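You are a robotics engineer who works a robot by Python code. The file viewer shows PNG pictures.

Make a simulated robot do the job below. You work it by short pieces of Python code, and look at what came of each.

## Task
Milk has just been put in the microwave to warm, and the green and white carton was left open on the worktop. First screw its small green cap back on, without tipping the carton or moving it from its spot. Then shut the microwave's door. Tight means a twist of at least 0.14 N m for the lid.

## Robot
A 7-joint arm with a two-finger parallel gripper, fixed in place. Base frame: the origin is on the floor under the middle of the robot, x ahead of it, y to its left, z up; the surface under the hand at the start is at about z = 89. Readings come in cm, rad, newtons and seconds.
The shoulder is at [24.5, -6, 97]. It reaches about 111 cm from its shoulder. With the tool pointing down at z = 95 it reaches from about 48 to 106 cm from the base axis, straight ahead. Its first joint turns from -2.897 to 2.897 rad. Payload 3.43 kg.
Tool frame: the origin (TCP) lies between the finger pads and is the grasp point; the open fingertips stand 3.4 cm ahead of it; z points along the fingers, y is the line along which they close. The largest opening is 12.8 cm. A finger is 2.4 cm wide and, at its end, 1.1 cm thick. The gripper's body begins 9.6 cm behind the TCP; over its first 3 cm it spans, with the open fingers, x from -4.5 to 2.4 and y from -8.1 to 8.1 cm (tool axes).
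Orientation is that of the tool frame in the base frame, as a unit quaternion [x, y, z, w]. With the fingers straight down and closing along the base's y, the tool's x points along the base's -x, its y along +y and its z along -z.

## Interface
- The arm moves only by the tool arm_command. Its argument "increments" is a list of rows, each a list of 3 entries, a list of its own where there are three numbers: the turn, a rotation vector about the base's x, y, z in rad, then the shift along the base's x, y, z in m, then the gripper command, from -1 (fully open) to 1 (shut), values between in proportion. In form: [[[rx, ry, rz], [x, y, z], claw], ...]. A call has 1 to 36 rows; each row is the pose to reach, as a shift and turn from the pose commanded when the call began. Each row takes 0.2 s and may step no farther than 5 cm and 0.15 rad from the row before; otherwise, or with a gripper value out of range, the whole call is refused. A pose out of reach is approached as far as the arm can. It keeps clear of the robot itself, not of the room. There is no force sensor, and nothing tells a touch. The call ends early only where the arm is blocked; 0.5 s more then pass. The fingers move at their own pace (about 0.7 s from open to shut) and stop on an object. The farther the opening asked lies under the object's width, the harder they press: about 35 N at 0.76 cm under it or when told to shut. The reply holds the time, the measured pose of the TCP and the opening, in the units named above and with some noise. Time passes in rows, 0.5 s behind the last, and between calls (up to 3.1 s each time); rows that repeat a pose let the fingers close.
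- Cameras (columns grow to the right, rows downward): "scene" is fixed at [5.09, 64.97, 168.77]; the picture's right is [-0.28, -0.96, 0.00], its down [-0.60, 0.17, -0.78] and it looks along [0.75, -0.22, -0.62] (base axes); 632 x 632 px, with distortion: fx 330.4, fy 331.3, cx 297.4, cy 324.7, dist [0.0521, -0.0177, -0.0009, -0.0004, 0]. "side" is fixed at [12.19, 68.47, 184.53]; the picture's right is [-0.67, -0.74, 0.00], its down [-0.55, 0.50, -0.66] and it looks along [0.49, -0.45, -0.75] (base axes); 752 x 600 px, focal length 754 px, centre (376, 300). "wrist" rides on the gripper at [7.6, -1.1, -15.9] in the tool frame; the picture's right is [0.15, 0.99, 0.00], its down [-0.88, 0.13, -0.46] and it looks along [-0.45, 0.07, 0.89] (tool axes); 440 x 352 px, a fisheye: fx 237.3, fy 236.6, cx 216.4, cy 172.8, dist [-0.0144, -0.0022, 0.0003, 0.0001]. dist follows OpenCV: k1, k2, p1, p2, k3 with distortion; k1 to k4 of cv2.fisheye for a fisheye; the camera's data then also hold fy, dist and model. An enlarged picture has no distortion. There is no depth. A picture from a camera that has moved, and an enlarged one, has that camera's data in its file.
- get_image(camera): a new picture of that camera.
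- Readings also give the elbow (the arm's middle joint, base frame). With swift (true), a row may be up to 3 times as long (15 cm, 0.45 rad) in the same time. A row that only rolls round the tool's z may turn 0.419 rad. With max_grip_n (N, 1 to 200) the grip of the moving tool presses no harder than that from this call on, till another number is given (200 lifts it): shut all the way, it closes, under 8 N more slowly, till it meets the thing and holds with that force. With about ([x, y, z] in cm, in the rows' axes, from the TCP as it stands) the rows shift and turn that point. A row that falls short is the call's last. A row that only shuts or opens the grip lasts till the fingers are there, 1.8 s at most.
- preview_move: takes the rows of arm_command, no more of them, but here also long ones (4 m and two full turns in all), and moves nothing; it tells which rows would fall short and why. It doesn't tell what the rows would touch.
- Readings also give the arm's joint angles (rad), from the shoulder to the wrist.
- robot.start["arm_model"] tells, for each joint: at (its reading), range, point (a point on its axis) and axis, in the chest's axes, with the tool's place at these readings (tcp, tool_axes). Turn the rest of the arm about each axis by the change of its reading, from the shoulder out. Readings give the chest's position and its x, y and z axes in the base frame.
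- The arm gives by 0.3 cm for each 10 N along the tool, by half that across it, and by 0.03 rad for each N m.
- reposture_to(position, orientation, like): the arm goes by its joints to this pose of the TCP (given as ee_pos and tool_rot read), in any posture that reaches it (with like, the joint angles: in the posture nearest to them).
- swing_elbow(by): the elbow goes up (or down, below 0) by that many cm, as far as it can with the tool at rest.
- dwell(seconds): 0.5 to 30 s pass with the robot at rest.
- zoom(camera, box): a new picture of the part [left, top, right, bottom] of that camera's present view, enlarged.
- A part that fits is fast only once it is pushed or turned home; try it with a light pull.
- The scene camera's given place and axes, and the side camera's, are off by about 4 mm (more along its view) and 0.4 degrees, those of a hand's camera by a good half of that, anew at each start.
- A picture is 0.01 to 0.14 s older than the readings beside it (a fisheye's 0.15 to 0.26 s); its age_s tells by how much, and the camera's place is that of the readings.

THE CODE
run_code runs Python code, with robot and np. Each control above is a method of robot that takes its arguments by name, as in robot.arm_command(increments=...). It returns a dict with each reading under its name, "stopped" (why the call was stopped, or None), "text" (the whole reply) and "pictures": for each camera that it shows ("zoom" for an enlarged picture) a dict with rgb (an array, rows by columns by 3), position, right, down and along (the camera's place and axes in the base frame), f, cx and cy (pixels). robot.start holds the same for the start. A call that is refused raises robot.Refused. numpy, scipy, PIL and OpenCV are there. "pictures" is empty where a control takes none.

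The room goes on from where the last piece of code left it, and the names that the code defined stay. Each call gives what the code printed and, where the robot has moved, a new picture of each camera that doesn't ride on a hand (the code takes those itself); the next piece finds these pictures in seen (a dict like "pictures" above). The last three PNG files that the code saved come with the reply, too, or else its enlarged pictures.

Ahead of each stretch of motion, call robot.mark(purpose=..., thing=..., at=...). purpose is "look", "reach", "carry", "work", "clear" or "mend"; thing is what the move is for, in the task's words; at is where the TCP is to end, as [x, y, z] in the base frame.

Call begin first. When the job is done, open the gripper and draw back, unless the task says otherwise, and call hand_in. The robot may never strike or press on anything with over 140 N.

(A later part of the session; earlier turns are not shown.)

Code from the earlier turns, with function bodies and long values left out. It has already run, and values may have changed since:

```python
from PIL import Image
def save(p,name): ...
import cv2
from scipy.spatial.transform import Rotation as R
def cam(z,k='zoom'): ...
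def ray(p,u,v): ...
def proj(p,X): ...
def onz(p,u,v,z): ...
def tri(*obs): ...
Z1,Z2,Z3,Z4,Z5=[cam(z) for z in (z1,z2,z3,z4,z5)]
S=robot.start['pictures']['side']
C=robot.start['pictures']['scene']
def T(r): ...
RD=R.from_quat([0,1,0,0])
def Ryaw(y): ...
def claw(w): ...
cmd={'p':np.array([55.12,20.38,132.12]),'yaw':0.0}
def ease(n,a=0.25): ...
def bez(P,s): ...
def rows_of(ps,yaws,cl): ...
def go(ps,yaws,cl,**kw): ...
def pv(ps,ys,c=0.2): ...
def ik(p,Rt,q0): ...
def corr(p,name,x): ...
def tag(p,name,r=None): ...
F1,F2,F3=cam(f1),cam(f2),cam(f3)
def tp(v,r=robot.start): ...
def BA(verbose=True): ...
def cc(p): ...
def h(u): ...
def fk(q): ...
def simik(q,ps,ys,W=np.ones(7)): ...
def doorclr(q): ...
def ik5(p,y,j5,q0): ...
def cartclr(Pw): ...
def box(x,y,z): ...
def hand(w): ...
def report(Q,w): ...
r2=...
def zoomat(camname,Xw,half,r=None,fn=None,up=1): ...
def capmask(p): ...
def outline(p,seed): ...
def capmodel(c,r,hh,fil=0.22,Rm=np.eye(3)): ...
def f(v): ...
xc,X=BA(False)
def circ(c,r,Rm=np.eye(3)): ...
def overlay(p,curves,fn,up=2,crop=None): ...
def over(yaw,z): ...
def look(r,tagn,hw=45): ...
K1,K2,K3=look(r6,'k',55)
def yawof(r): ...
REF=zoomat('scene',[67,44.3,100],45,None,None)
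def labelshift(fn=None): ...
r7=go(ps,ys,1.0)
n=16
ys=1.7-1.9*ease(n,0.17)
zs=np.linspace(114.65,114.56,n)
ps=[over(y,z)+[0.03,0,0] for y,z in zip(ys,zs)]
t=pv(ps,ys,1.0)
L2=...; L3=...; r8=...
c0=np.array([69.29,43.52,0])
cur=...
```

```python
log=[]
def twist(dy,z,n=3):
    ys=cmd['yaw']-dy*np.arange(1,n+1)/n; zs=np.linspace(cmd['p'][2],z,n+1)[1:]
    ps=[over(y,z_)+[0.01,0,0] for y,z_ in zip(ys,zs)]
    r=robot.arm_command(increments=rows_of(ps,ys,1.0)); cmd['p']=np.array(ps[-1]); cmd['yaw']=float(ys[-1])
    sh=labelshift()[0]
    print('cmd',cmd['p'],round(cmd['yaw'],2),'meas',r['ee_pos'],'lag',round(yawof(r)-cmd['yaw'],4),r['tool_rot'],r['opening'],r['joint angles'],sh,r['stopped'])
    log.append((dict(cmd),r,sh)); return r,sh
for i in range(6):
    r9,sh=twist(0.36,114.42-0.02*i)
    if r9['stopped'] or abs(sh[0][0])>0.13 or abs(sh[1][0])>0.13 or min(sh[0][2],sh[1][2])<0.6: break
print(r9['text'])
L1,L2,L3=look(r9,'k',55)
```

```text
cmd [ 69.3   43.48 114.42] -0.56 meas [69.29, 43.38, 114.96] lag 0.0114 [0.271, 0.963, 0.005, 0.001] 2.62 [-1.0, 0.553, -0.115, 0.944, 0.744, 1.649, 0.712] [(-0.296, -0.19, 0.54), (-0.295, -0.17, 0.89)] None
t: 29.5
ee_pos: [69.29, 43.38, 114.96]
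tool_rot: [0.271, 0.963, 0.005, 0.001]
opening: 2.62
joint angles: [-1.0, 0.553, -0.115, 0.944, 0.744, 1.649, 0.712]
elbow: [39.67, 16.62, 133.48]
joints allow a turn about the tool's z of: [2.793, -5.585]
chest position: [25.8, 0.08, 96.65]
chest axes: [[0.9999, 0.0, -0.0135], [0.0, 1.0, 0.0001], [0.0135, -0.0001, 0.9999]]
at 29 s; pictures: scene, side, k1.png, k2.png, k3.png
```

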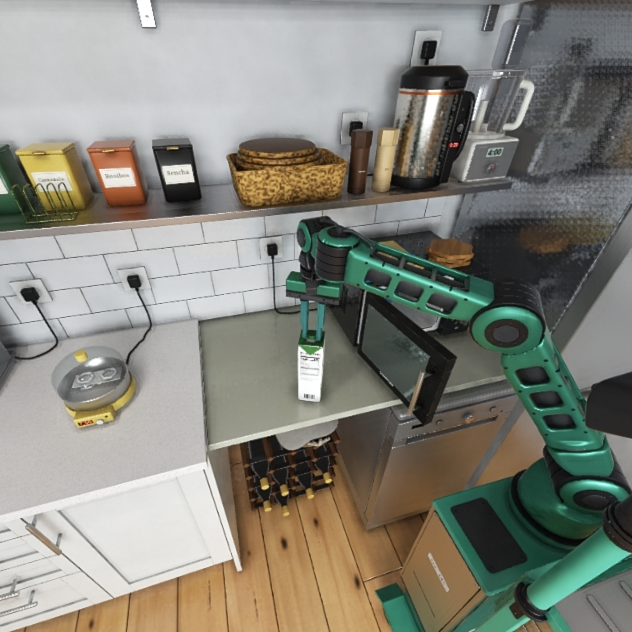

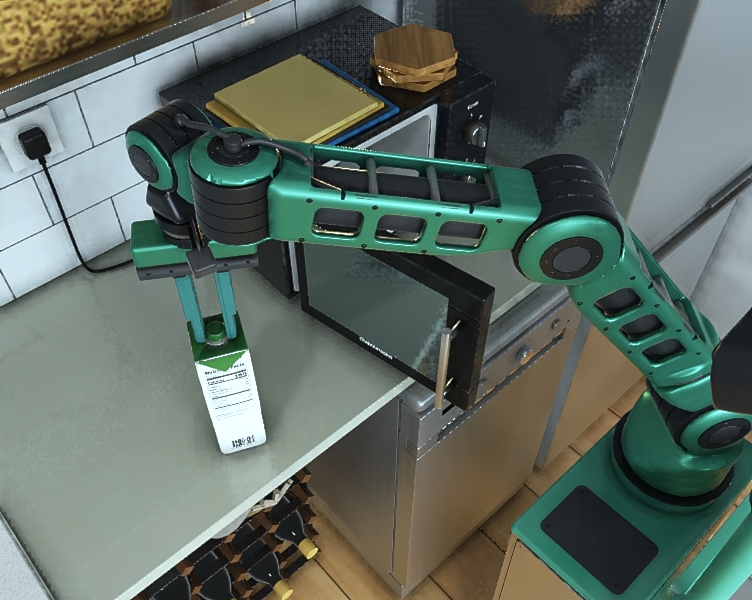

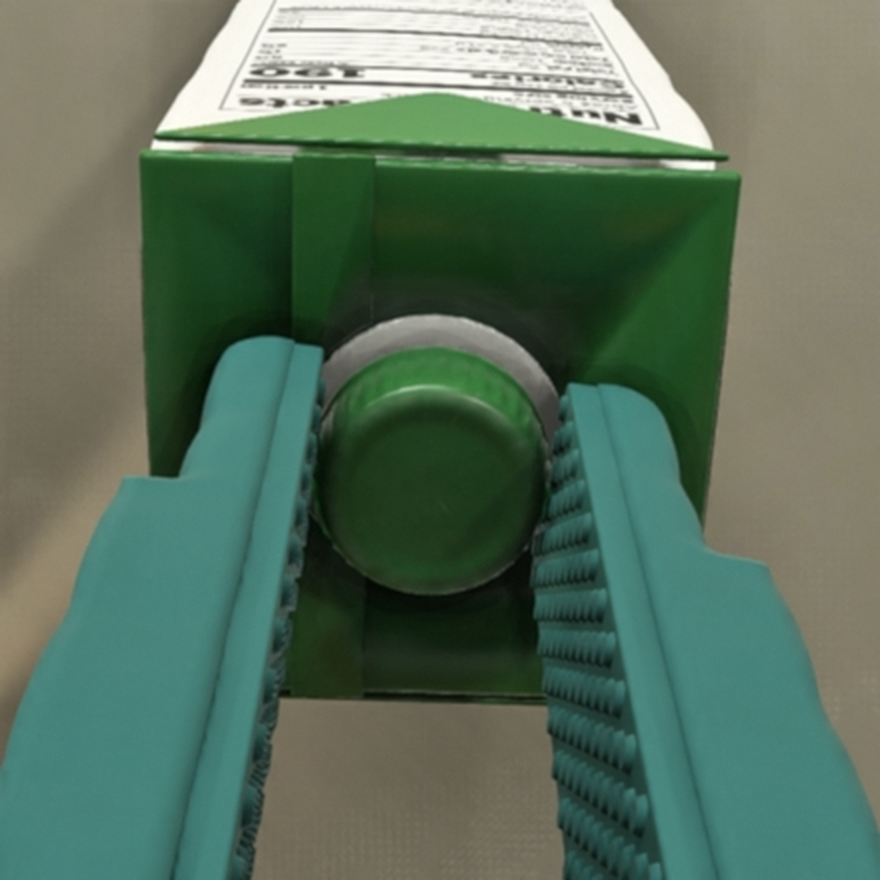

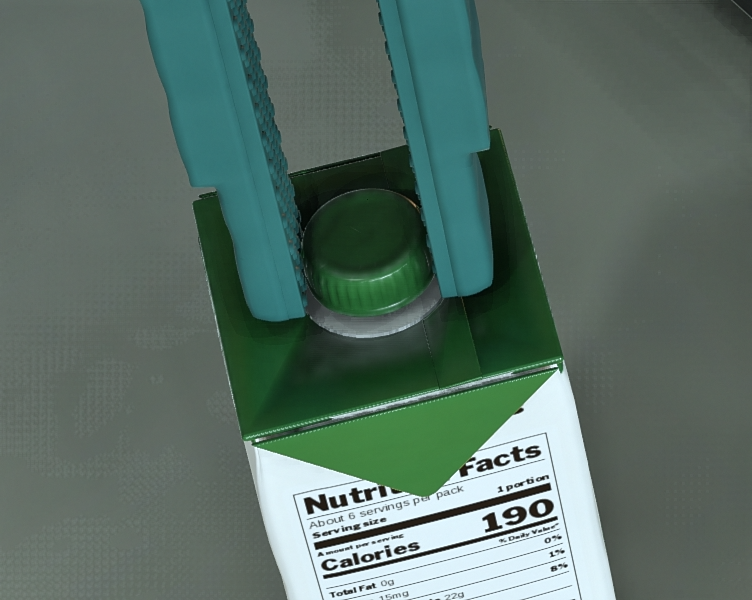

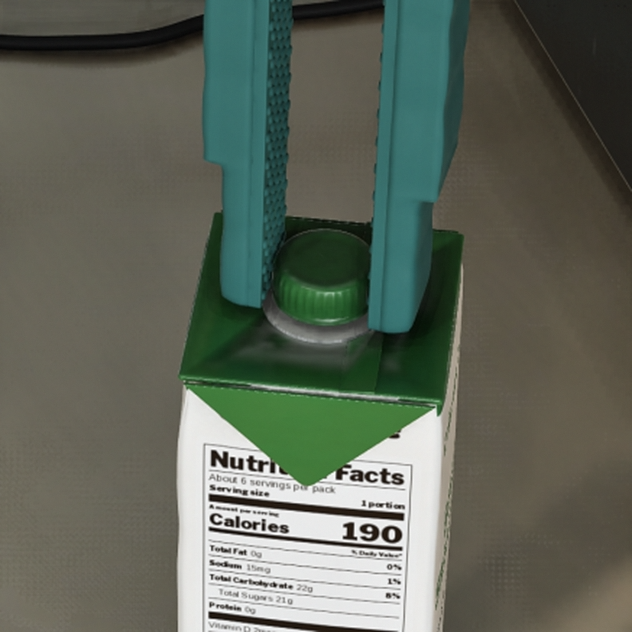

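```python
print('carton yaw now', [onz(cc(L2),u,v,111.08) for u,v in [(245,440),(561,360),(193,203),(498,129)]])
a,b=onz(cc(L2),245,440,111.08),onz(cc(L2),193,203,111.08); a0,b0=onz(cc(K2),264,452,111.08),onz(cc(K2),180,223,111.08)
print(np.degrees(np.arctan2(*(b-a)[1::-1])-np.arctan2(*(b0-a0)[1::-1])))
im=Image.fromarray(Z5['rgb']).crop((100,40,330,380)).resize((920,1360),Image.LANCZOS); im=Image.fromarray((255*(np.array(im)/255.)**0.6).astype(np.uint8)); im.save('m1.png')
im=Image.fromarray(r2['pictures']['side']['rgb']).crop((140,0,520,320)).resize((1140,960),Image.LANCZOS) if r2['pictures'] else Image.fromarray(S['rgb']).crop((140,0,520,320)).resize((1140,960),Image.LANCZOS)
im=Image.fromarray((255*(np.array(im)/255.)**0.6).astype(np.uint8)); im.save('m2.png')
M3=tag(cam(robot.zoom(camera='side',box=[340,0,540,160])),'side'); Image.fromarray((255*(M3['rgb']/255.)**0.6).astype(np.uint8)).save('m3.png')
print(r2['pictures'].keys())
```

```text
carton yaw now [array([ 67.58,  47.75, 111.08]), array([ 64.97,  41.8 , 111.08]), array([ 73.62,  45.12, 111.08]), array([ 71.  ,  39.13, 111.08])]
-5.762475813099858
dict_keys([])
at 29 s; pictures: m1.png, m2.png, m3.png
```

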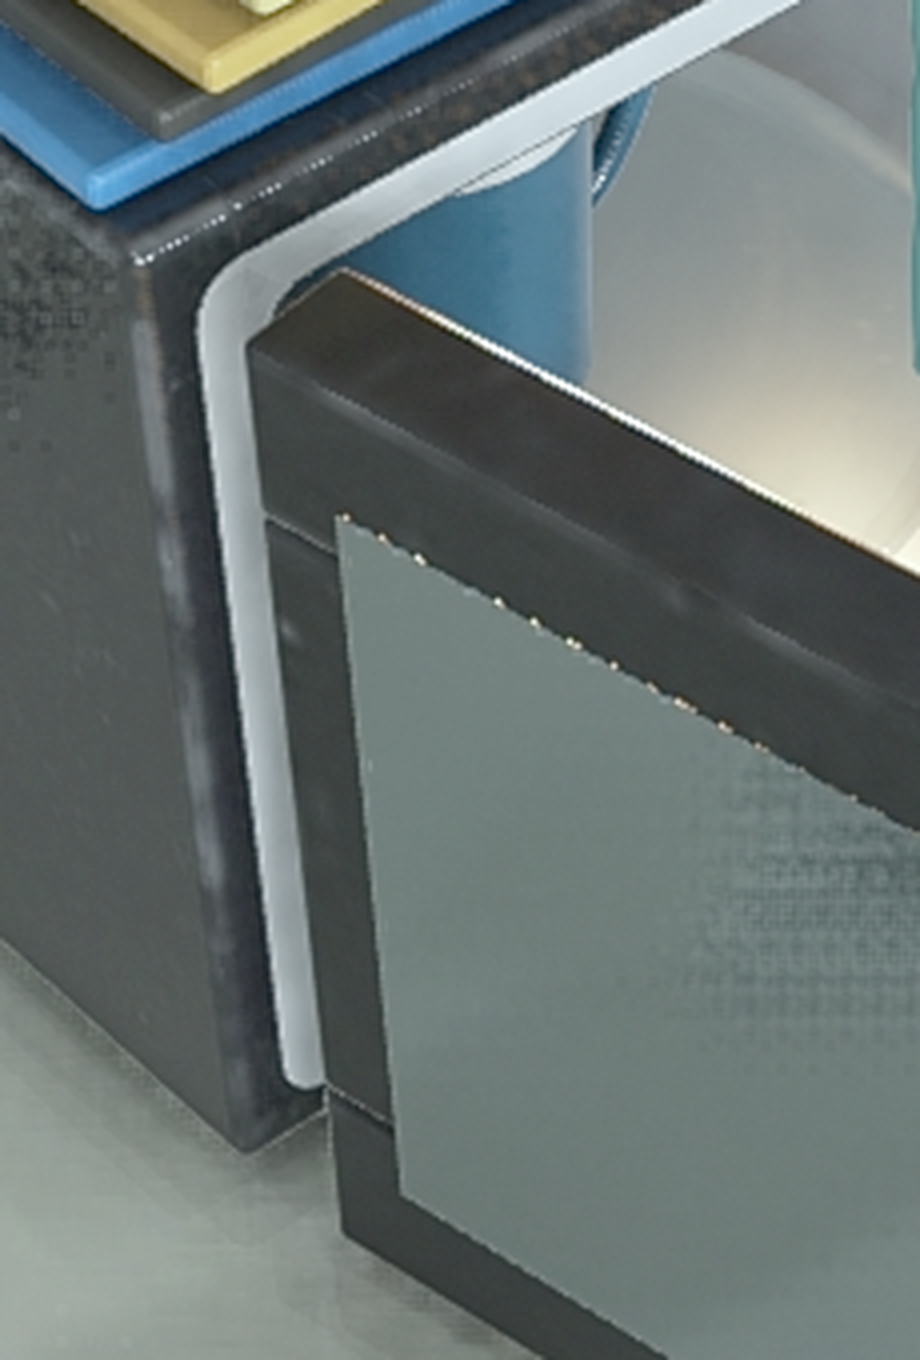

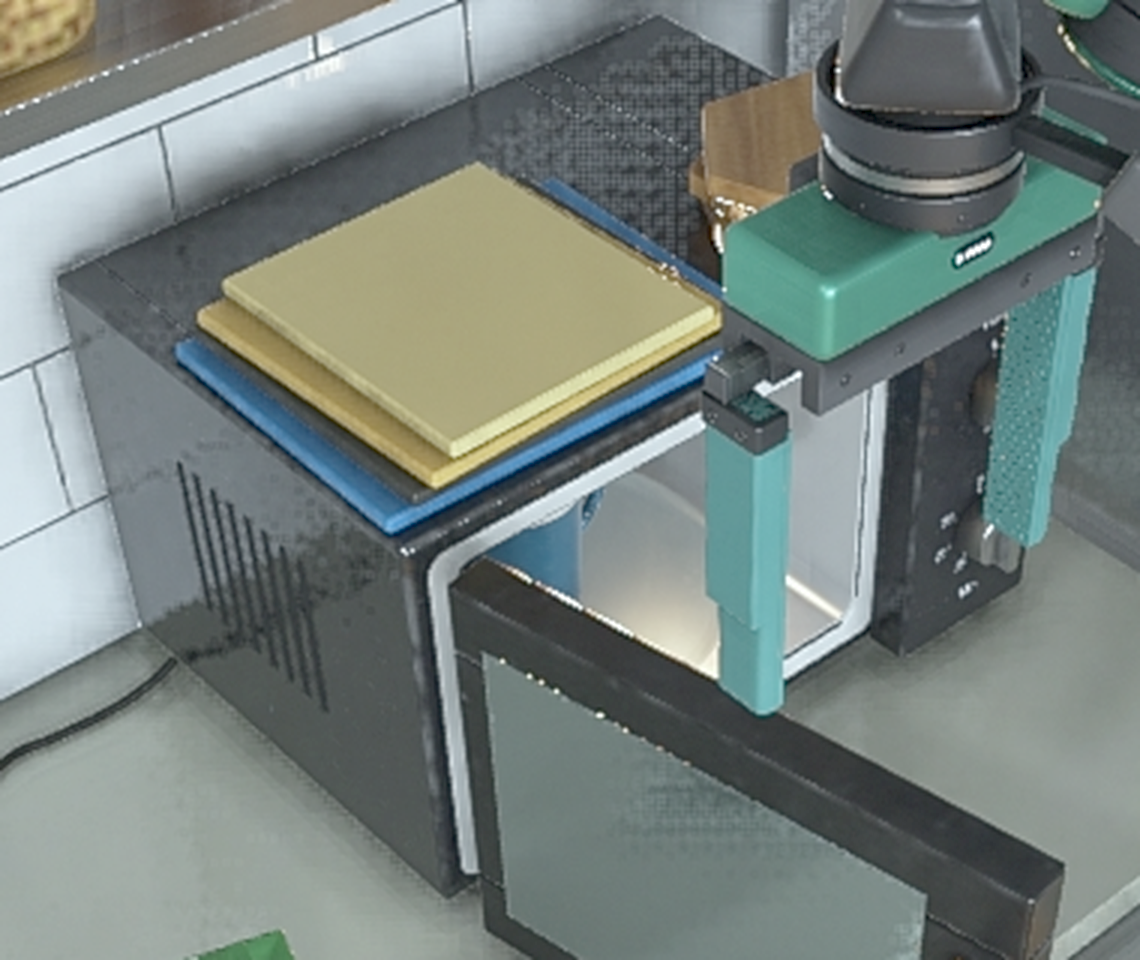

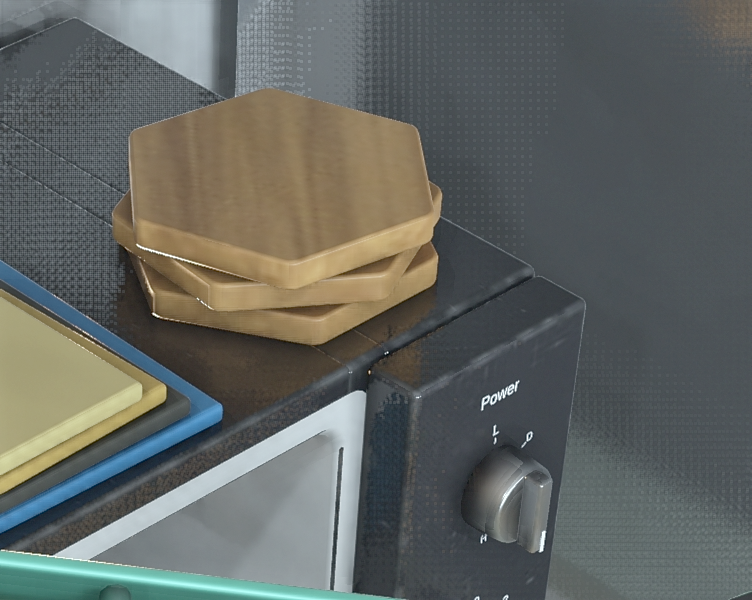

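```python
def m1(u,v): return (100+(u+.5)/4-.5,40+(v+.5)/4-.5)
zt=114.93
Do=onz(cc(Z5),*m1(248,347),zt); Di=onz(cc(Z5),*m1(343,269),zt)
print('door hinge end outer/inner',Do,Di,'free',X['d_out'],X['d_in'],'len',np.linalg.norm(Do-X['d_out']))
for z in (114.93,115.3):
    print(z,'body FL top',onz(cc(Z5),*m1(138,258),z),'panel L top',onz(cc(M3),414,393,z),'panel R top',onz(cc(M3),586,300,z),'panel back L',onz(cc(M3),370,366,z),'body FR',onz(cc(M3),535,271,z),'BL',onz(cc(S),140+60/3,277/3,z),'BR',onz(cc(M3),76,18,z))
for z in (89.5,90):print('bottom',onz(cc(Z5),*m1(245,1155),z),onz(cc(Z5),*m1(342,1232),z),onz(cc(F1),378,448,z),onz(cc(F1),579,320,z), 'door free bottom',onz(cc(Z5),503,545,z))
print('coaster',onz(cc(M3),297,264,119),onz(cc(M3),432,208,119),onz(cc(M3),318,345,115.2),'boards',onz(cc(M3),222,422,115.2),onz(cc(Z5),*m1(97,210),115.2))
print('knob',tri((cc(M3),545,510),(cc(F2),575,470)))
# shelf front edge: plane from side picture edge, ray from scene
o,d1=ray(cc(S),0,110);_,d2=ray(cc(S),255,8); nrm=np.cross(d1,d2)
for u,v in [(100,233),(300,208),(505,186)]:
    o2,d=ray(cc(C),u,v); print('shelf',o2+d*((o-o2)@nrm)/(d@nrm))
print('glass',[onz(cc(Z5),469,327,z) for z in (110,111,112)])
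```

```text
door hinge end outer/inner [ 80.68  22.81 114.93] [ 81.24  20.16 114.93] free [ 48.71  17.17 114.92] [ 49.3   14.63 114.93] len 32.45773788430889
114.93 body FL top [ 84.03  22.78 114.93] panel L top [ 80.97  -9.94 114.93] panel R top [ 80.86 -20.79 114.93] panel back L [ 83.66  -9.99 114.93] body FR [ 83.98 -20.84 114.93] BL [115.2   22.75 114.93] BR [115.37 -20.9  114.93]
115.3 body FL top [ 83.65  23.03 115.3 ] panel L top [ 80.6   -9.52 115.3 ] panel R top [ 80.5  -20.31 115.3 ] panel back L [ 83.28  -9.57 115.3 ] body FR [ 83.6  -20.37 115.3 ] BL [114.65  23.   115.3 ] BR [114.82 -20.42 115.3 ]
bottom [84.5  22.68 89.5 ] [81.34 22.49 89.5 ] [ 81.43 -10.52  89.5 ] [ 81.37 -21.47  89.5 ] door free bottom [49.13 16.8  89.5 ]
bottom [84.11 22.92 90.  ] [80.97 22.73 90.  ] [ 81.06 -10.1   90.  ] [ 81.01 -20.99  90.  ] door free bottom [48.94 17.07 90.  ]
coaster [ 86.92  -8.51 119.  ] [ 86.19 -16.   119.  ] [ 86.02  -9.14 115.2 ] boards [ 84.63  -2.11 115.2 ] [ 85.37  22.69 115.2 ]
knob (array([ 77.66, -15.79, 107.83]), [0.04, 0.04])
shelf [ 92.8   90.31 136.13]
shelf [ 86.34  41.82 139.86]
shelf [ 87.16 -20.23 139.2 ]
glass [array([ 54.84,  16.81, 110.  ]), array([ 54.26,  17.5 , 111.  ]), array([ 53.69,  18.19, 112.  ])]
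at 29 s; pictures: none, as the robot has not moved
```

```python
robot.mark(purpose='clear',thing='green cap',at=[68.8,42.6,119.5])
p=cmd['p'].copy(); pu=np.r_[p[:2],114.85]
s=ease(5,0.4)
lift=bez([pu,pu+[0,0,3.5],(68.8,42.6,119.5)],s)
ps=[pu,pu,pu]+list(lift)
cl=[1.0,claw(5.0),claw(5.0)]+[claw(5.0)]*5
r10=go(ps,cmd['yaw'],cl)
print('lag',yawof(r10)-cmd['yaw'])
L1,L2,L3=look(r10,'k',55)
```

```text
t: 31.7
ee_pos: [68.81, 42.46, 119.47]
tool_rot: [0.275, 0.961, 0.001, 0.0]
opening: 5.02
joint angles: [-1.054, 0.555, -0.264, 0.843, 0.63, 1.789, 0.77]
elbow: [39.25, 17.18, 133.48]
joints allow a turn about the tool's z of: [2.618, -5.411]
chest position: [25.82, 0.09, 96.65]
chest axes: [[0.9999, 0.0, -0.0137], [0.0, 1.0, 0.0], [0.0137, 0.0, 0.9999]]
lag 0.002575636985030272
at 32 s; pictures: scene, side, k1.png, k2.png, k3.png
```

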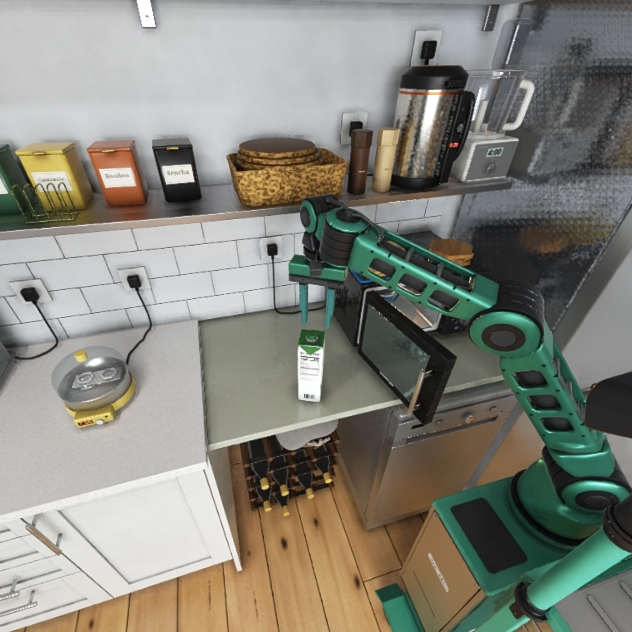

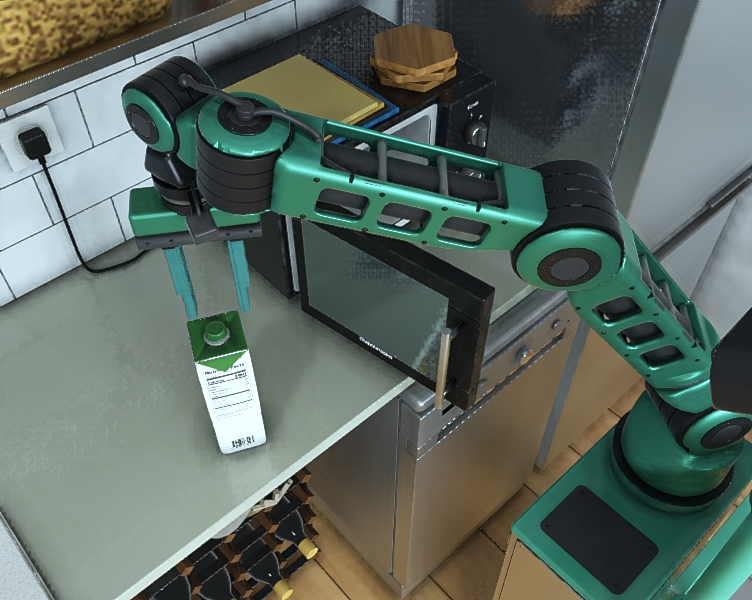

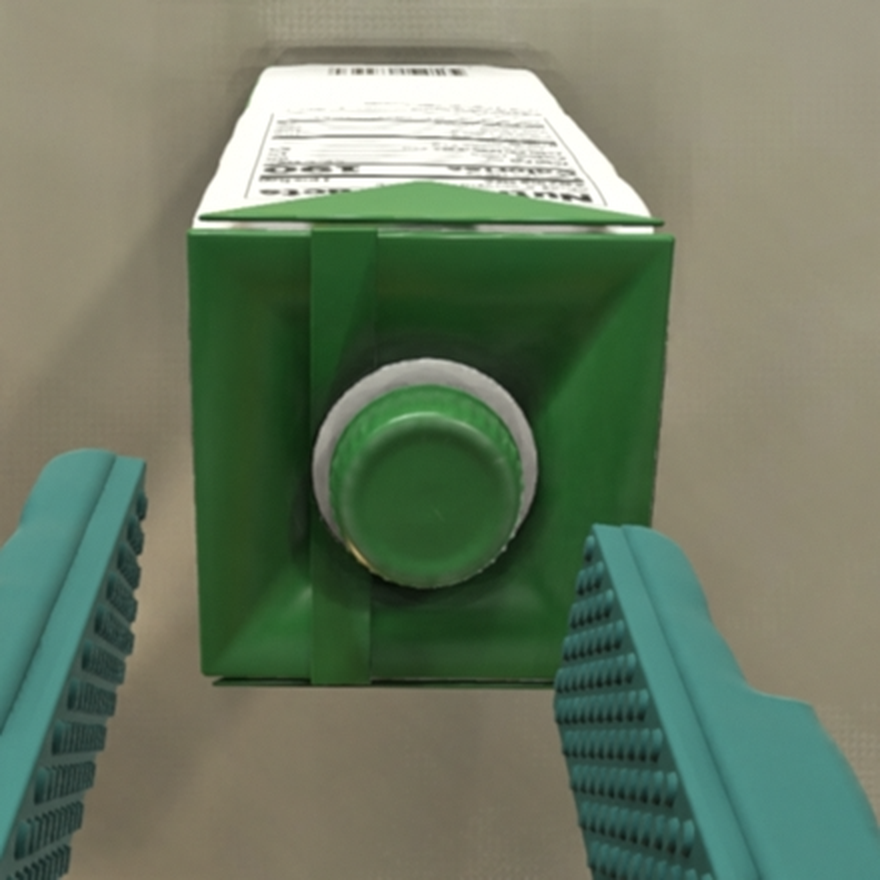

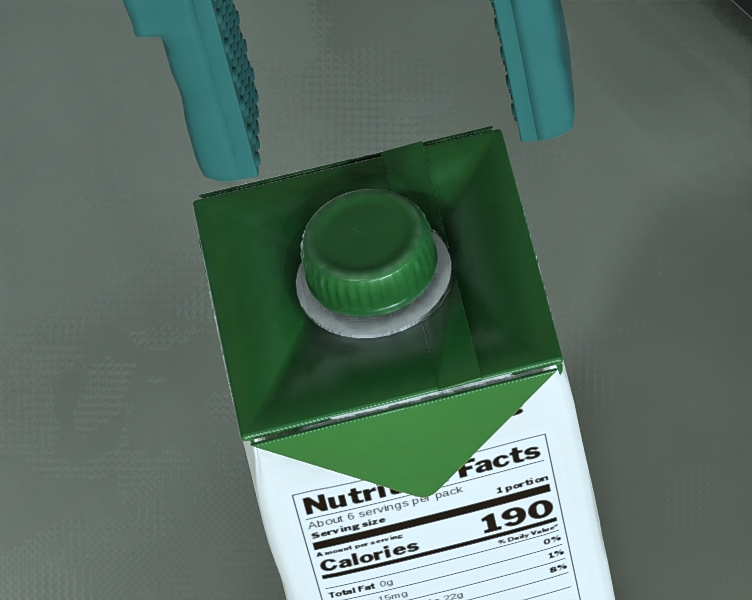

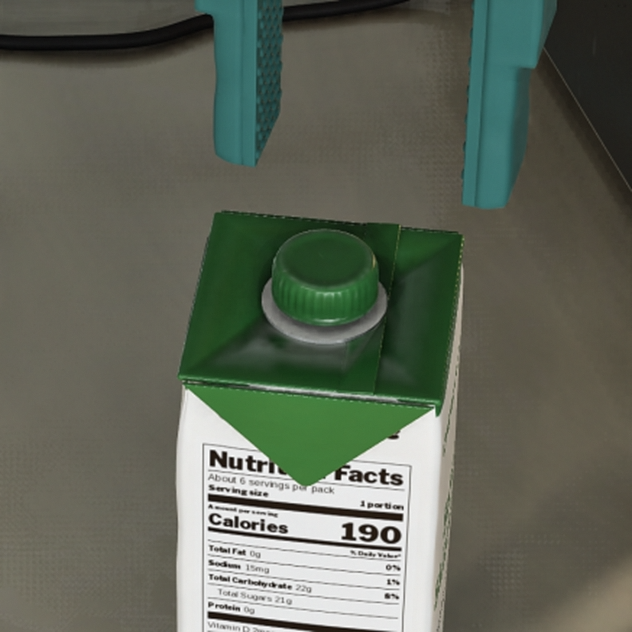

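```python
cmd['R']=Ryaw(cmd['yaw'])
def Rpose(yaw,tilt): return R.from_rotvec([0,0,yaw])*R.from_rotvec([0,-tilt,0])*RD
def rowsR(ps,Rs,cl):
    cl=np.broadcast_to(cl,len(ps))
    return [[[float(a) for a in (Rr*cmd['R'].inv()).as_rotvec()],[float(a) for a in (np.array(p)-cmd['p'])/100],float(c)] for p,Rr,c in zip(ps,Rs,cl)]
def goR(ps,Rs,cl,**kw):
    r=robot.arm_command(increments=rowsR(ps,Rs,cl),**kw); cmd['p']=np.array(ps[-1],float); cmd['R']=Rs[-1]; print(r['text']); return r
def simR(q,ps,Rs):
    q=np.array(q,float); out=[]
    for p,Rt in zip(ps,Rs):
        for it in range(5):
            a,b,_=fk(q); e=np.r_[np.array(p)-a,R.from_matrix(Rt.as_matrix()@b.T).as_rotvec()]
            J=np.zeros((6,7))
            for i in range(7):
                d=q.copy(); d[i]+=1e-5; a2,b2,_=fk(d); J[:,i]=np.r_[a2-a,R.from_matrix(b2@b.T).as_rotvec()]/1e-5
            q=q+np.linalg.pinv(J)@e*(0.5 if it<2 else 1)
        out.append(q.copy())
    return np.array(out)
HG=np.array([80.78,22.8]); TILT=np.radians(25); RAD=25.0
tipc=np.array([[sx*1.2,sy*1.1,3.4] for sx in(-1,1) for sy in(-1,1)])
def doorpose(a,gap=0.0):
    # a: opening angle
    u=np.array([-np.sin(a),-np.cos(a)]); nrm=np.array([-np.cos(a),np.sin(a)])
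    Rt=Rpose(-0.5*a/1.396,TILT); c=Rt.apply(tipc)
    lead=(-c[:,:2]@nrm).max()
    return np.r_[HG+RAD*u+(lead+gap)*nrm,115.4],Rt
a0=np.arctan2(80.68-48.71,22.81-17.17); print(a0)
pe,Re=doorpose(a0,1.5); print(pe,Re.apply([0,0,1]))
n=13; s=ease(n,0.3)
psB=bez([cmd['p'],(63,36,120.5),pe+[-1,7,0.5],pe],s)
RsB=[Rpose(-0.56+0.06*t,TILT*t) for t in s]
n2=25; s2=ease(n2,0.2)
aa=(a0+0.06)+(0.05-(a0+0.06))*s2
PD=[doorpose(min(a,a0),max(0,(a-a0)*RAD)) for a in aa]; psD=[p for p,_ in PD]; RsD=[r for _,r in PD]
Q=simR(r10['joint angles'],list(psB)+psD,RsB+RsD)
for q in Q[::3].tolist()+[Q[-1]]:
    a,b,P=fk(np.array(q)); print(a,np.array(q),'elbow',P[3],'wrist',P[5],'door',doorclr(np.array(q)))
print(robot.preview_move(increments=rowsR(list(psB[::2])+psD+[doorpose(-0.02)[0]],RsB[::2]+RsD+[doorpose(-0.02)[1]],1.0))['text'])
```

```text
1.3961776600219336
[ 55.48  22.33 115.4 ] [ 0.37 -0.2  -0.91]
[ 68.47  42.23 119.55] [-1.07  0.54 -0.27  0.87  0.63  1.78  0.77] elbow [ 38.46  17.11 134.01] wrist [ 66.3   42.34 145.57] door 16.9
[ 64.37  37.88 119.39] [-1.26  0.37 -0.41  1.17  0.67  1.61  0.76] elbow [ 32.15  12.72 138.1 ] wrist [ 60.01  39.32 145.17] door 22.6
[ 59.45  32.44 117.96] [-1.66  0.23 -0.71  1.47  0.82  1.43  0.68] elbow [ 25.94   7.63 140.7 ] wrist [ 52.35  35.43 143.07] door 27.4
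[ 55.84  26.25 116.05] [-1.94  0.08 -0.77  1.7   1.15  1.21  0.56] elbow [ 24.87   1.08 142.24] wrist [ 46.06  30.64 140.12] door 29.8
[ 55.48  22.33 115.4 ] [-2.   -0.02 -0.73  1.82  1.29  1.1   0.53] elbow [ 26.1   -2.78 142.64] wrist [ 44.27  27.41 138.77] door 29.1
[ 55.79  20.21 115.4 ] [-2.   -0.07 -0.72  1.85  1.33  1.07  0.51] elbow [ 27.09  -5.03 142.7 ] wrist [ 44.54  25.2  138.77] door 28.7
[ 56.68  15.68 115.4 ] [-2.   -0.21 -0.67  1.93  1.41  0.99  0.42] elbow [ 29.42 -10.53 142.28] wrist [ 45.11  20.03 138.78] door 27.9
[ 58.48  11.18 115.4 ] [-1.96 -0.32 -0.64  1.98  1.45  0.93  0.3 ] elbow [ 31.08 -15.51 141.27] wrist [ 46.63  14.83 138.8 ] door 27.4
[ 61.15   7.07 115.4 ] [-1.91 -0.41 -0.65  2.    1.45  0.87  0.16] elbow [ 31.89 -19.5  140.08] wrist [ 49.07  10.01 138.83] door 27.2
[ 64.61   3.54 115.4 ] [-1.86 -0.47 -0.71  1.99  1.42  0.82  0.01] elbow [ 32.24 -22.23 139.06] wrist [ 52.34   5.75 138.88] door 27.6
[ 68.73   0.73 115.4 ] [-1.85 -0.5  -0.82  1.94  1.35  0.77 -0.14] elbow [ 32.67 -23.53 138.45] wrist [ 56.33   2.21 138.93] door 28.7
[ 73.34  -1.21 115.4 ] [-1.88 -0.49 -0.97  1.86  1.27  0.75 -0.28] elbow [ 33.69 -23.47 138.26] wrist [ 60.86  -0.48 139.  ] door 30.0
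[ 76.71  -2.   115.4 ] [-1.94 -0.48 -1.11  1.79  1.2   0.75 -0.37] elbow [ 34.92 -22.76 138.27] wrist [ 64.21  -1.77 139.04] door 30.7
[ 76.98  -2.04 115.4 ] [-1.94 -0.48 -1.12  1.78  1.2   0.75 -0.38] elbow [ 35.03 -22.69 138.27] wrist [ 64.47  -1.85 139.05] door 30.7
every row is in reach
at 32 s; pictures: scene, side
```

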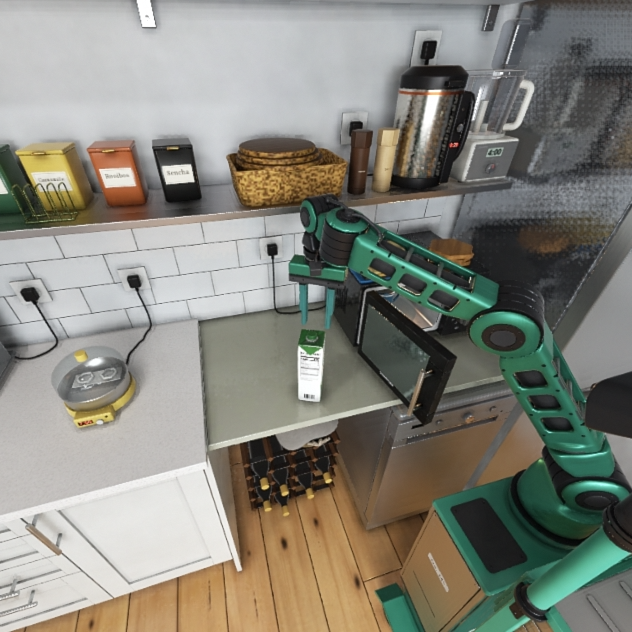

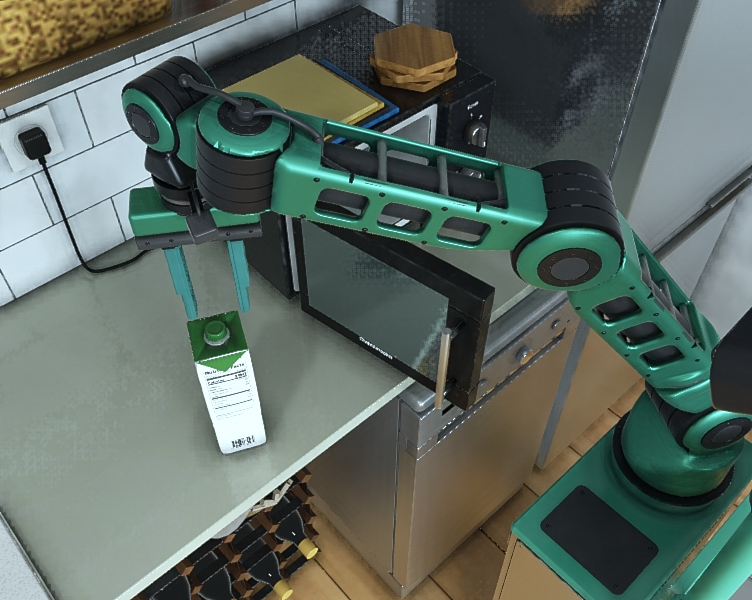

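```python
def doorpose(a,gap=0.0):
    u=np.array([-np.sin(a),-np.cos(a)]); nrm=np.array([-np.cos(a),np.sin(a)]); f=a/1.396
    Rt=Rpose(0.17*f,np.radians(24-16*f)); c=Rt.apply(tipc)
    lead=(-c[:,:2]@nrm).max()
    return np.r_[HG+RAD*u+(lead+gap)*nrm,115.4],Rt
pe,Re=doorpose(a0,1.5); print(pe,Re.apply([0,0,1]))
n=12; s=ease(n,0.3)
psB=bez([cmd['p'],(63,36,120.5),pe+[-1,7,0.5],pe],s)
RsB=[Rpose(-0.56+0.73*t,np.radians(8)*t) for t in s]
n2=25; s2=ease(n2,0.2)
aa=(a0+0.06)+(0.05-(a0+0.06))*s2
PD=[doorpose(min(a,a0),max(0,(a-a0)*RAD)) for a in aa]; psD=[p for p,_ in PD]; RsD=[r for _,r in PD]
Q=simR(r10['joint angles'],list(psB)+psD,RsB+RsD)
for q in Q[::3].tolist()+[Q[-1]]:
    a,b,P=fk(np.array(q)); print(a,np.array(q),'elbow',P[3],'wrist',P[5],'door',doorclr(np.array(q)))
print(robot.preview_move(increments=rowsR(list(psB[1::2])+psD+[doorpose(-0.02)[0]],RsB[1::2]+RsD+[doorpose(-0.02)[1]],1.0))['text'])
```

```text
[ 55.71  21.02 115.4 ] [ 0.14  0.02 -0.99]
[ 68.4   42.15 119.56] [-1.06  0.54 -0.26  0.87  0.63  1.78  0.76] elbow [ 38.5   16.91 134.12] wrist [ 66.35  42.18 145.58] door 17.0
[ 63.76  36.96 119.27] [-1.11  0.32 -0.21  1.21  0.64  1.6   0.61] elbow [ 33.35   9.96 139.01] wrist [ 60.83  37.3  145.2 ] door 22.9
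[ 58.69  30.49 117.57] [-1.06  0.09 -0.09  1.56  0.58  1.43  0.52] elbow [ 28.71   0.94 142.07] wrist [ 54.63  30.74 143.35] door 28.3
[ 55.69  23.31 115.69] [-1.03 -0.11 -0.09  1.82  0.46  1.31  0.38] elbow [ 24.26  -6.99 142.77] wrist [ 50.59  22.97 141.29] door 27.8
[ 55.75  20.77 115.4 ] [-1.01 -0.16 -0.1   1.88  0.45  1.29  0.3 ] elbow [ 23.07  -8.95 142.66] wrist [ 50.39  20.18 140.96] door 27.6
[ 56.29  17.6  115.4 ] [-0.97 -0.21 -0.11  1.92  0.47  1.27  0.24] elbow [ 21.79 -10.68 142.45] wrist [ 50.51  16.98 140.9 ] door 27.6
[ 57.62  13.24 115.4 ] [-0.91 -0.27 -0.13  1.97  0.5   1.23  0.16] elbow [ 20.04 -12.56 142.07] wrist [ 50.86  12.58 140.73] door 27.7
[ 59.74   9.15 115.4 ] [-0.86 -0.3  -0.17  1.99  0.51  1.18  0.08] elbow [ 18.88 -13.46 141.8 ] wrist [ 52.01   8.5  140.53] door 28.1
[ 62.61   5.48 115.4 ] [-0.81 -0.3  -0.24  2.    0.49  1.13  0.  ] elbow [ 18.6  -13.47 141.77] wrist [ 53.92   4.88 140.31] door 28.7
[ 66.18   2.36 115.4 ] [-0.77 -0.27 -0.32  1.97  0.45  1.08 -0.05] elbow [ 19.37 -12.72 141.98] wrist [ 56.53   1.86 140.06] door 29.4
[ 70.37  -0.07 115.4 ] [-0.75 -0.22 -0.41  1.93  0.37  1.02 -0.06] elbow [ 21.19 -11.28 142.34] wrist [ 59.78  -0.42 139.78] door 30.2
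[ 74.85  -1.62 115.4 ] [-0.74 -0.14 -0.51  1.87  0.27  0.98 -0.05] elbow [ 23.8   -9.24 142.65] wrist [ 63.38  -1.78 139.48] door 30.7
[ 77.02  -2.04 115.4 ] [-0.73 -0.1  -0.54  1.84  0.21  0.96 -0.03] elbow [ 25.25  -8.1  142.72] wrist [ 65.15  -2.11 139.34] door 30.8
[ 77.02  -2.04 115.4 ] [-0.73 -0.1  -0.54  1.84  0.21  0.96 -0.03] elbow [ 25.25  -8.1  142.72] wrist [ 65.15  -2.11 139.34] door 30.8
every row is in reach
at 32 s; pictures: scene, side
```

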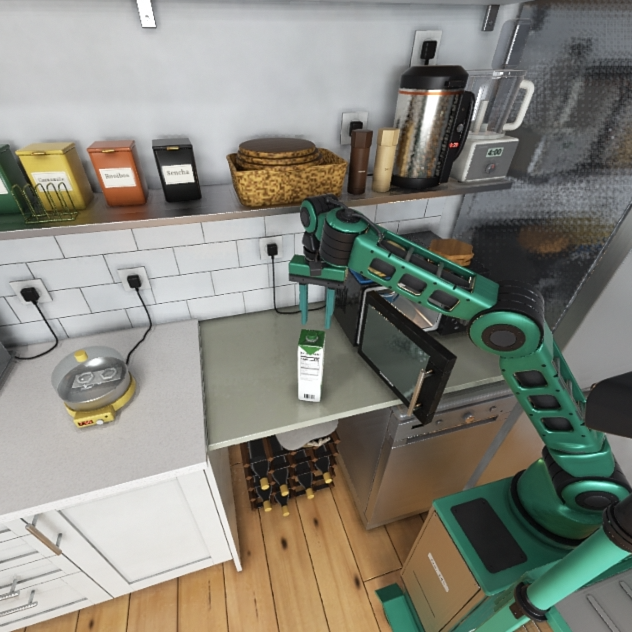

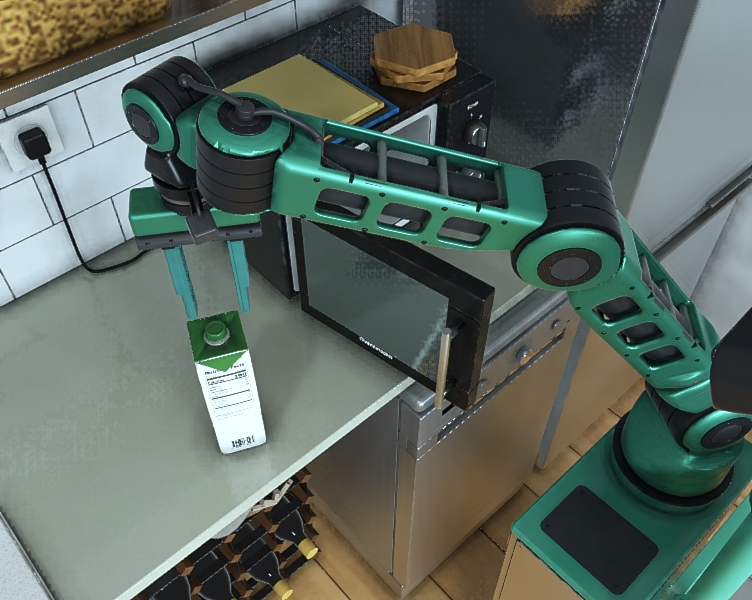

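```python
robot.mark(purpose='reach',thing="microwave's door",at=[float(a) for a in pe])
r11=goR(psB,RsB,np.interp(np.arange(12),[1,6],[claw(5.0),1.0]))
if not r11['stopped'] and np.linalg.norm(np.array(r11['ee_pos'])-pe)<0.6:
    robot.mark(purpose='work',thing="microwave's door",at=[float(a) for a in doorpose(0)[0]])
    r12=goR(psD,RsD,1.0)
    def bright(p,fn,up=1):
        im=Image.fromarray((255*(p['rgb']/255.)**0.65).astype(np.uint8)); im.resize((im.width*up,im.height*up),Image.LANCZOS).save(fn)
    N1=tag(cam(robot.zoom(camera='side',box=[260,40,520,300])),'side'); bright(N1,'n1.png')
    N2=tag(cam(robot.get_image(camera='wrist'),'wrist'),'wrist',r12); bright(N2,'n2.png',2)
```

```text
t: 35.2
ee_pos: [55.69, 21.08, 115.3]
tool_rot: [-0.085, 0.994, 0.007, 0.071]
opening: 0.01
joint angles: [-0.752, -0.164, 0.096, 1.881, 0.302, 1.29, 0.382]
elbow: [21.72, -8.26, 142.97]
joints allow a turn about the tool's z of: [2.793, -3.491]
chest position: [25.82, 0.09, 96.64]
chest axes: [[0.9999, 0.0, -0.0137], [0.0, 1.0, -0.0001], [0.0137, 0.0001, 0.9999]]
t: 40.8
ee_pos: [77.09, -2.01, 115.35]
tool_rot: [-0.001, 0.979, 0.001, 0.203]
opening: 0.01
joint angles: [-0.482, -0.086, -0.328, 1.838, 0.15, 0.96, 0.005]
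elbow: [25.12, -7.16, 142.63]
joints allow a turn about the tool's z of: [2.967, -2.967]
chest position: [25.81, 0.09, 96.65]
chest axes: [[0.9999, 0.0, -0.0136], [0.0, 1.0, 0.0], [0.0136, 0.0, 0.9999]]
at 41 s; pictures: scene, side, n1.png, n2.png
```

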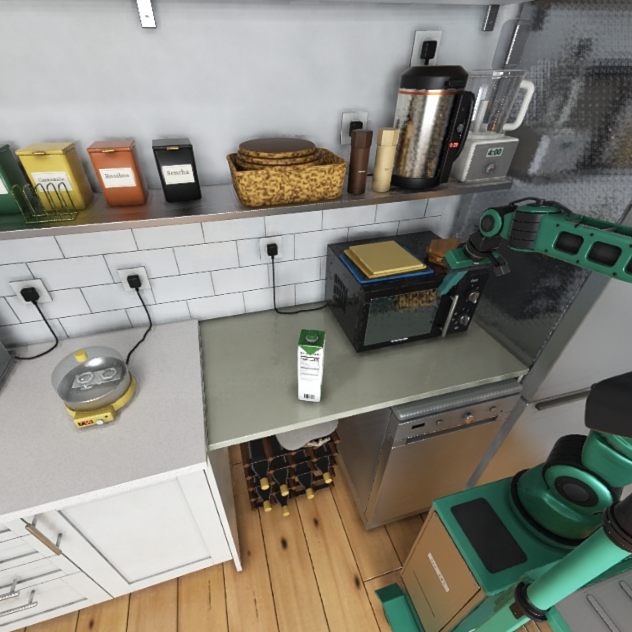

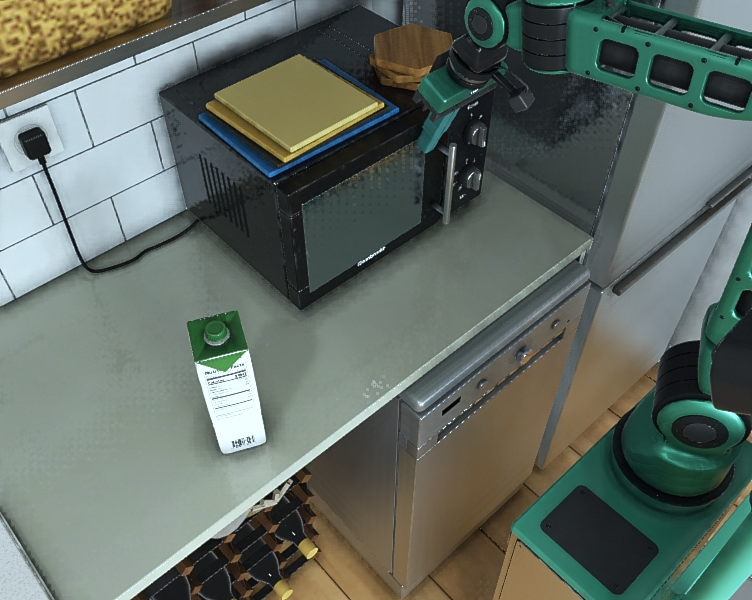

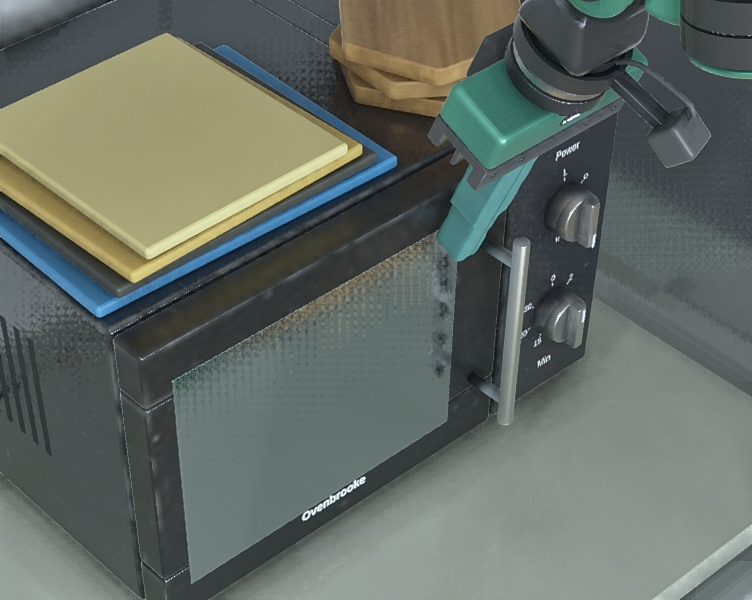

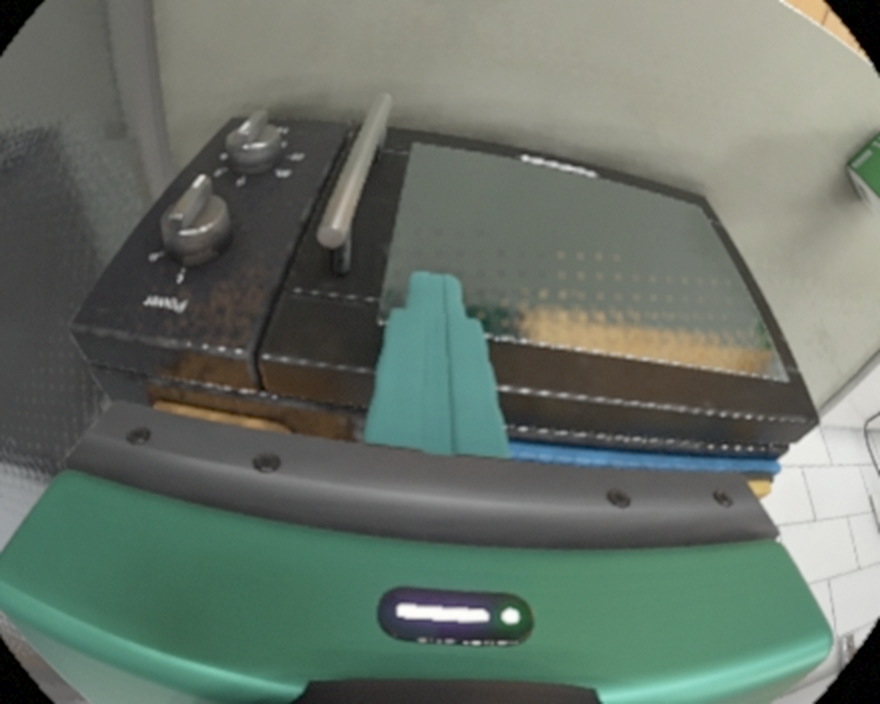

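```python
N3=tag(cam(robot.zoom(camera='wrist',box=[90,130,190,225])),'wrist',r12); bright(N3,'n3.png',2)
N4=tag(cam(robot.zoom(camera='side',box=[400,130,500,240])),'side'); bright(N4,'n4.png')
N5=tag(cam(robot.zoom(camera='side',box=[265,110,425,230])),'side'); bright(N5,'n5.png')
ht=tri((cc(N1),521,242),(cc(N2),h(331),h(237))); print('handle top',ht)
d0=X['h_top'][:2]-HG; d1=ht[0][:2]-HG
print('door turned',np.degrees((np.arctan2(d1[1],d1[0])-np.arctan2(d0[1],d0[0]))%(2*np.pi)),'of',np.degrees(a0),np.linalg.norm(d0),np.linalg.norm(d1))
for nme,uv in {'door corner':(264,357),'panel L':(253,354),'panel R':(73,326),'door hinge':(818,418)}.items(): print(nme,onz(cc(N2),h(uv[0]),h(uv[1]),114.9))
```

```text
handle top (array([ 76.91,  -6.82, 110.89]), [0.0, 0.0])
door turned 80.23199155276632 of 79.99508736970792 30.145891624293167 29.866964347843002
door corner [ 80.92  -9.18 114.9 ]
panel L [ 80.82  -9.69 114.9 ]
panel R [ 80.92 -20.54 114.9 ]
door hinge [ 80.39  22.71 114.9 ]
at 41 s; pictures: n3.png, n4.png, n5.png
```

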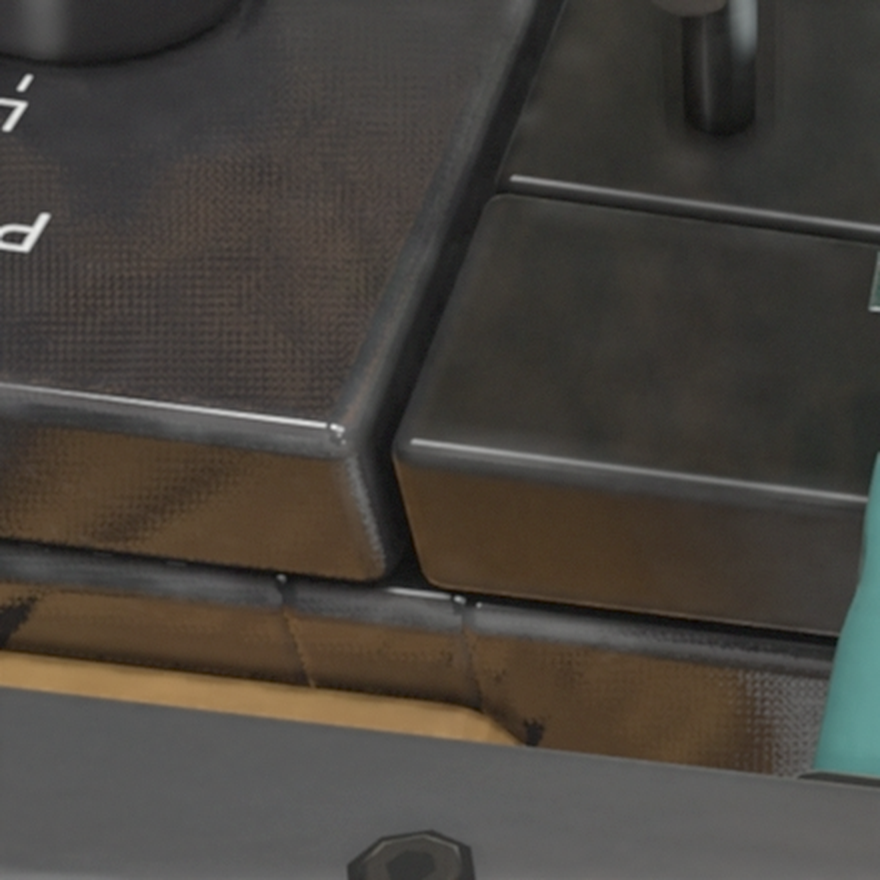

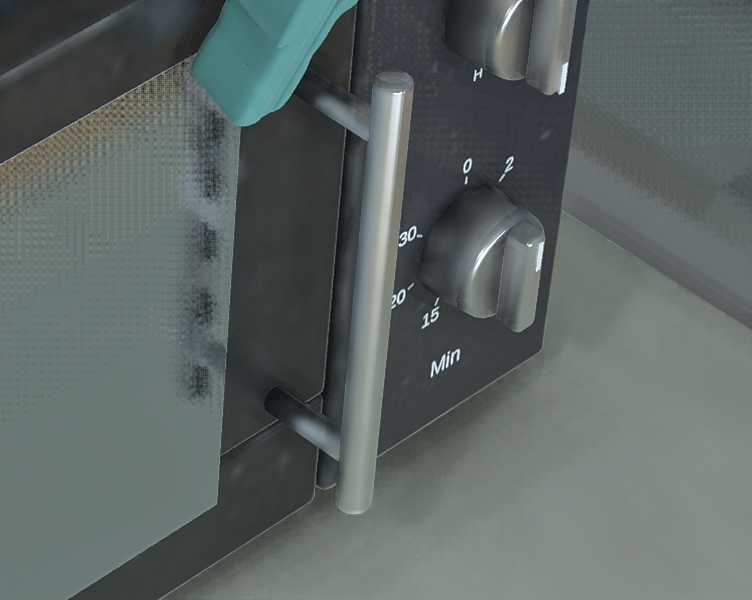

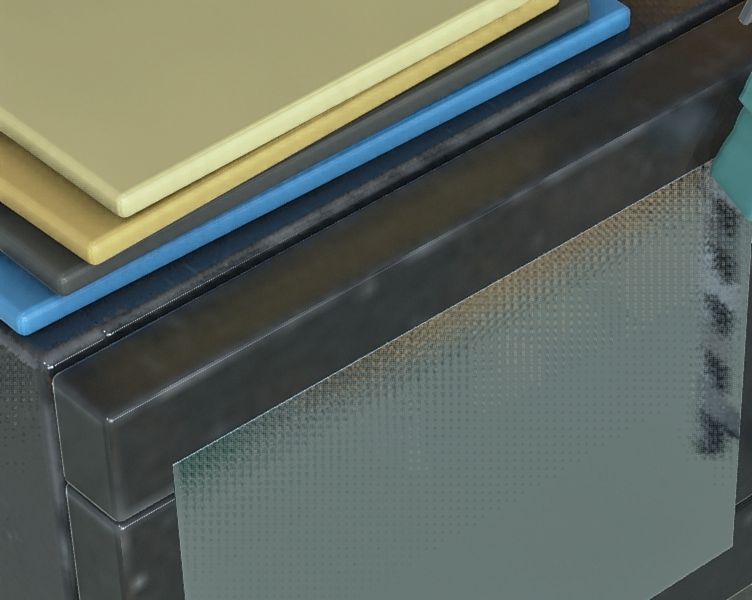

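```python
n=10; s=ease(n,0.35)
end=np.array([63,0,124.])
psE=bez([cmd['p'],cmd['p']+[-5,0,4],end],s)
RsE=[Rpose(0.006,np.radians(23.4-10*t)) for t in s]
robot.mark(purpose='clear',thing="microwave's door",at=[63,0,124])
r13=goR(psE,RsE,np.interp(np.arange(n),[2,7],[1.0,-1.0]))
O1=tag(cam(robot.zoom(camera='side',box=[260,40,520,320])),'side'); bright(O1,'o1.png')
O2=tag(cam(robot.zoom(camera='scene',box=[270,315,360,405])),'scene'); save(O2,'o2.png')
O3=tag(cam(robot.zoom(camera='side',box=[400,130,500,240])),'side'); bright(O3,'o3.png')
```

```text
t: 43.2
ee_pos: [63.02, 0.02, 123.91]
tool_rot: [-0.002, 0.993, 0.001, 0.119]
opening: 12.83
joint angles: [-0.41, -0.267, -0.051, 1.761, 0.55, 1.382, -0.199]
elbow: [17.14, -9.53, 142.03]
joints allow a turn about the tool's z of: [3.665, -3.84]
chest position: [25.81, 0.09, 96.65]
chest axes: [[0.9999, 0.0, -0.0137], [0.0, 1.0, 0.0], [0.0137, 0.0, 0.9999]]
at 43 s; pictures: scene, side, o1.png, o2.png, o3.png
```

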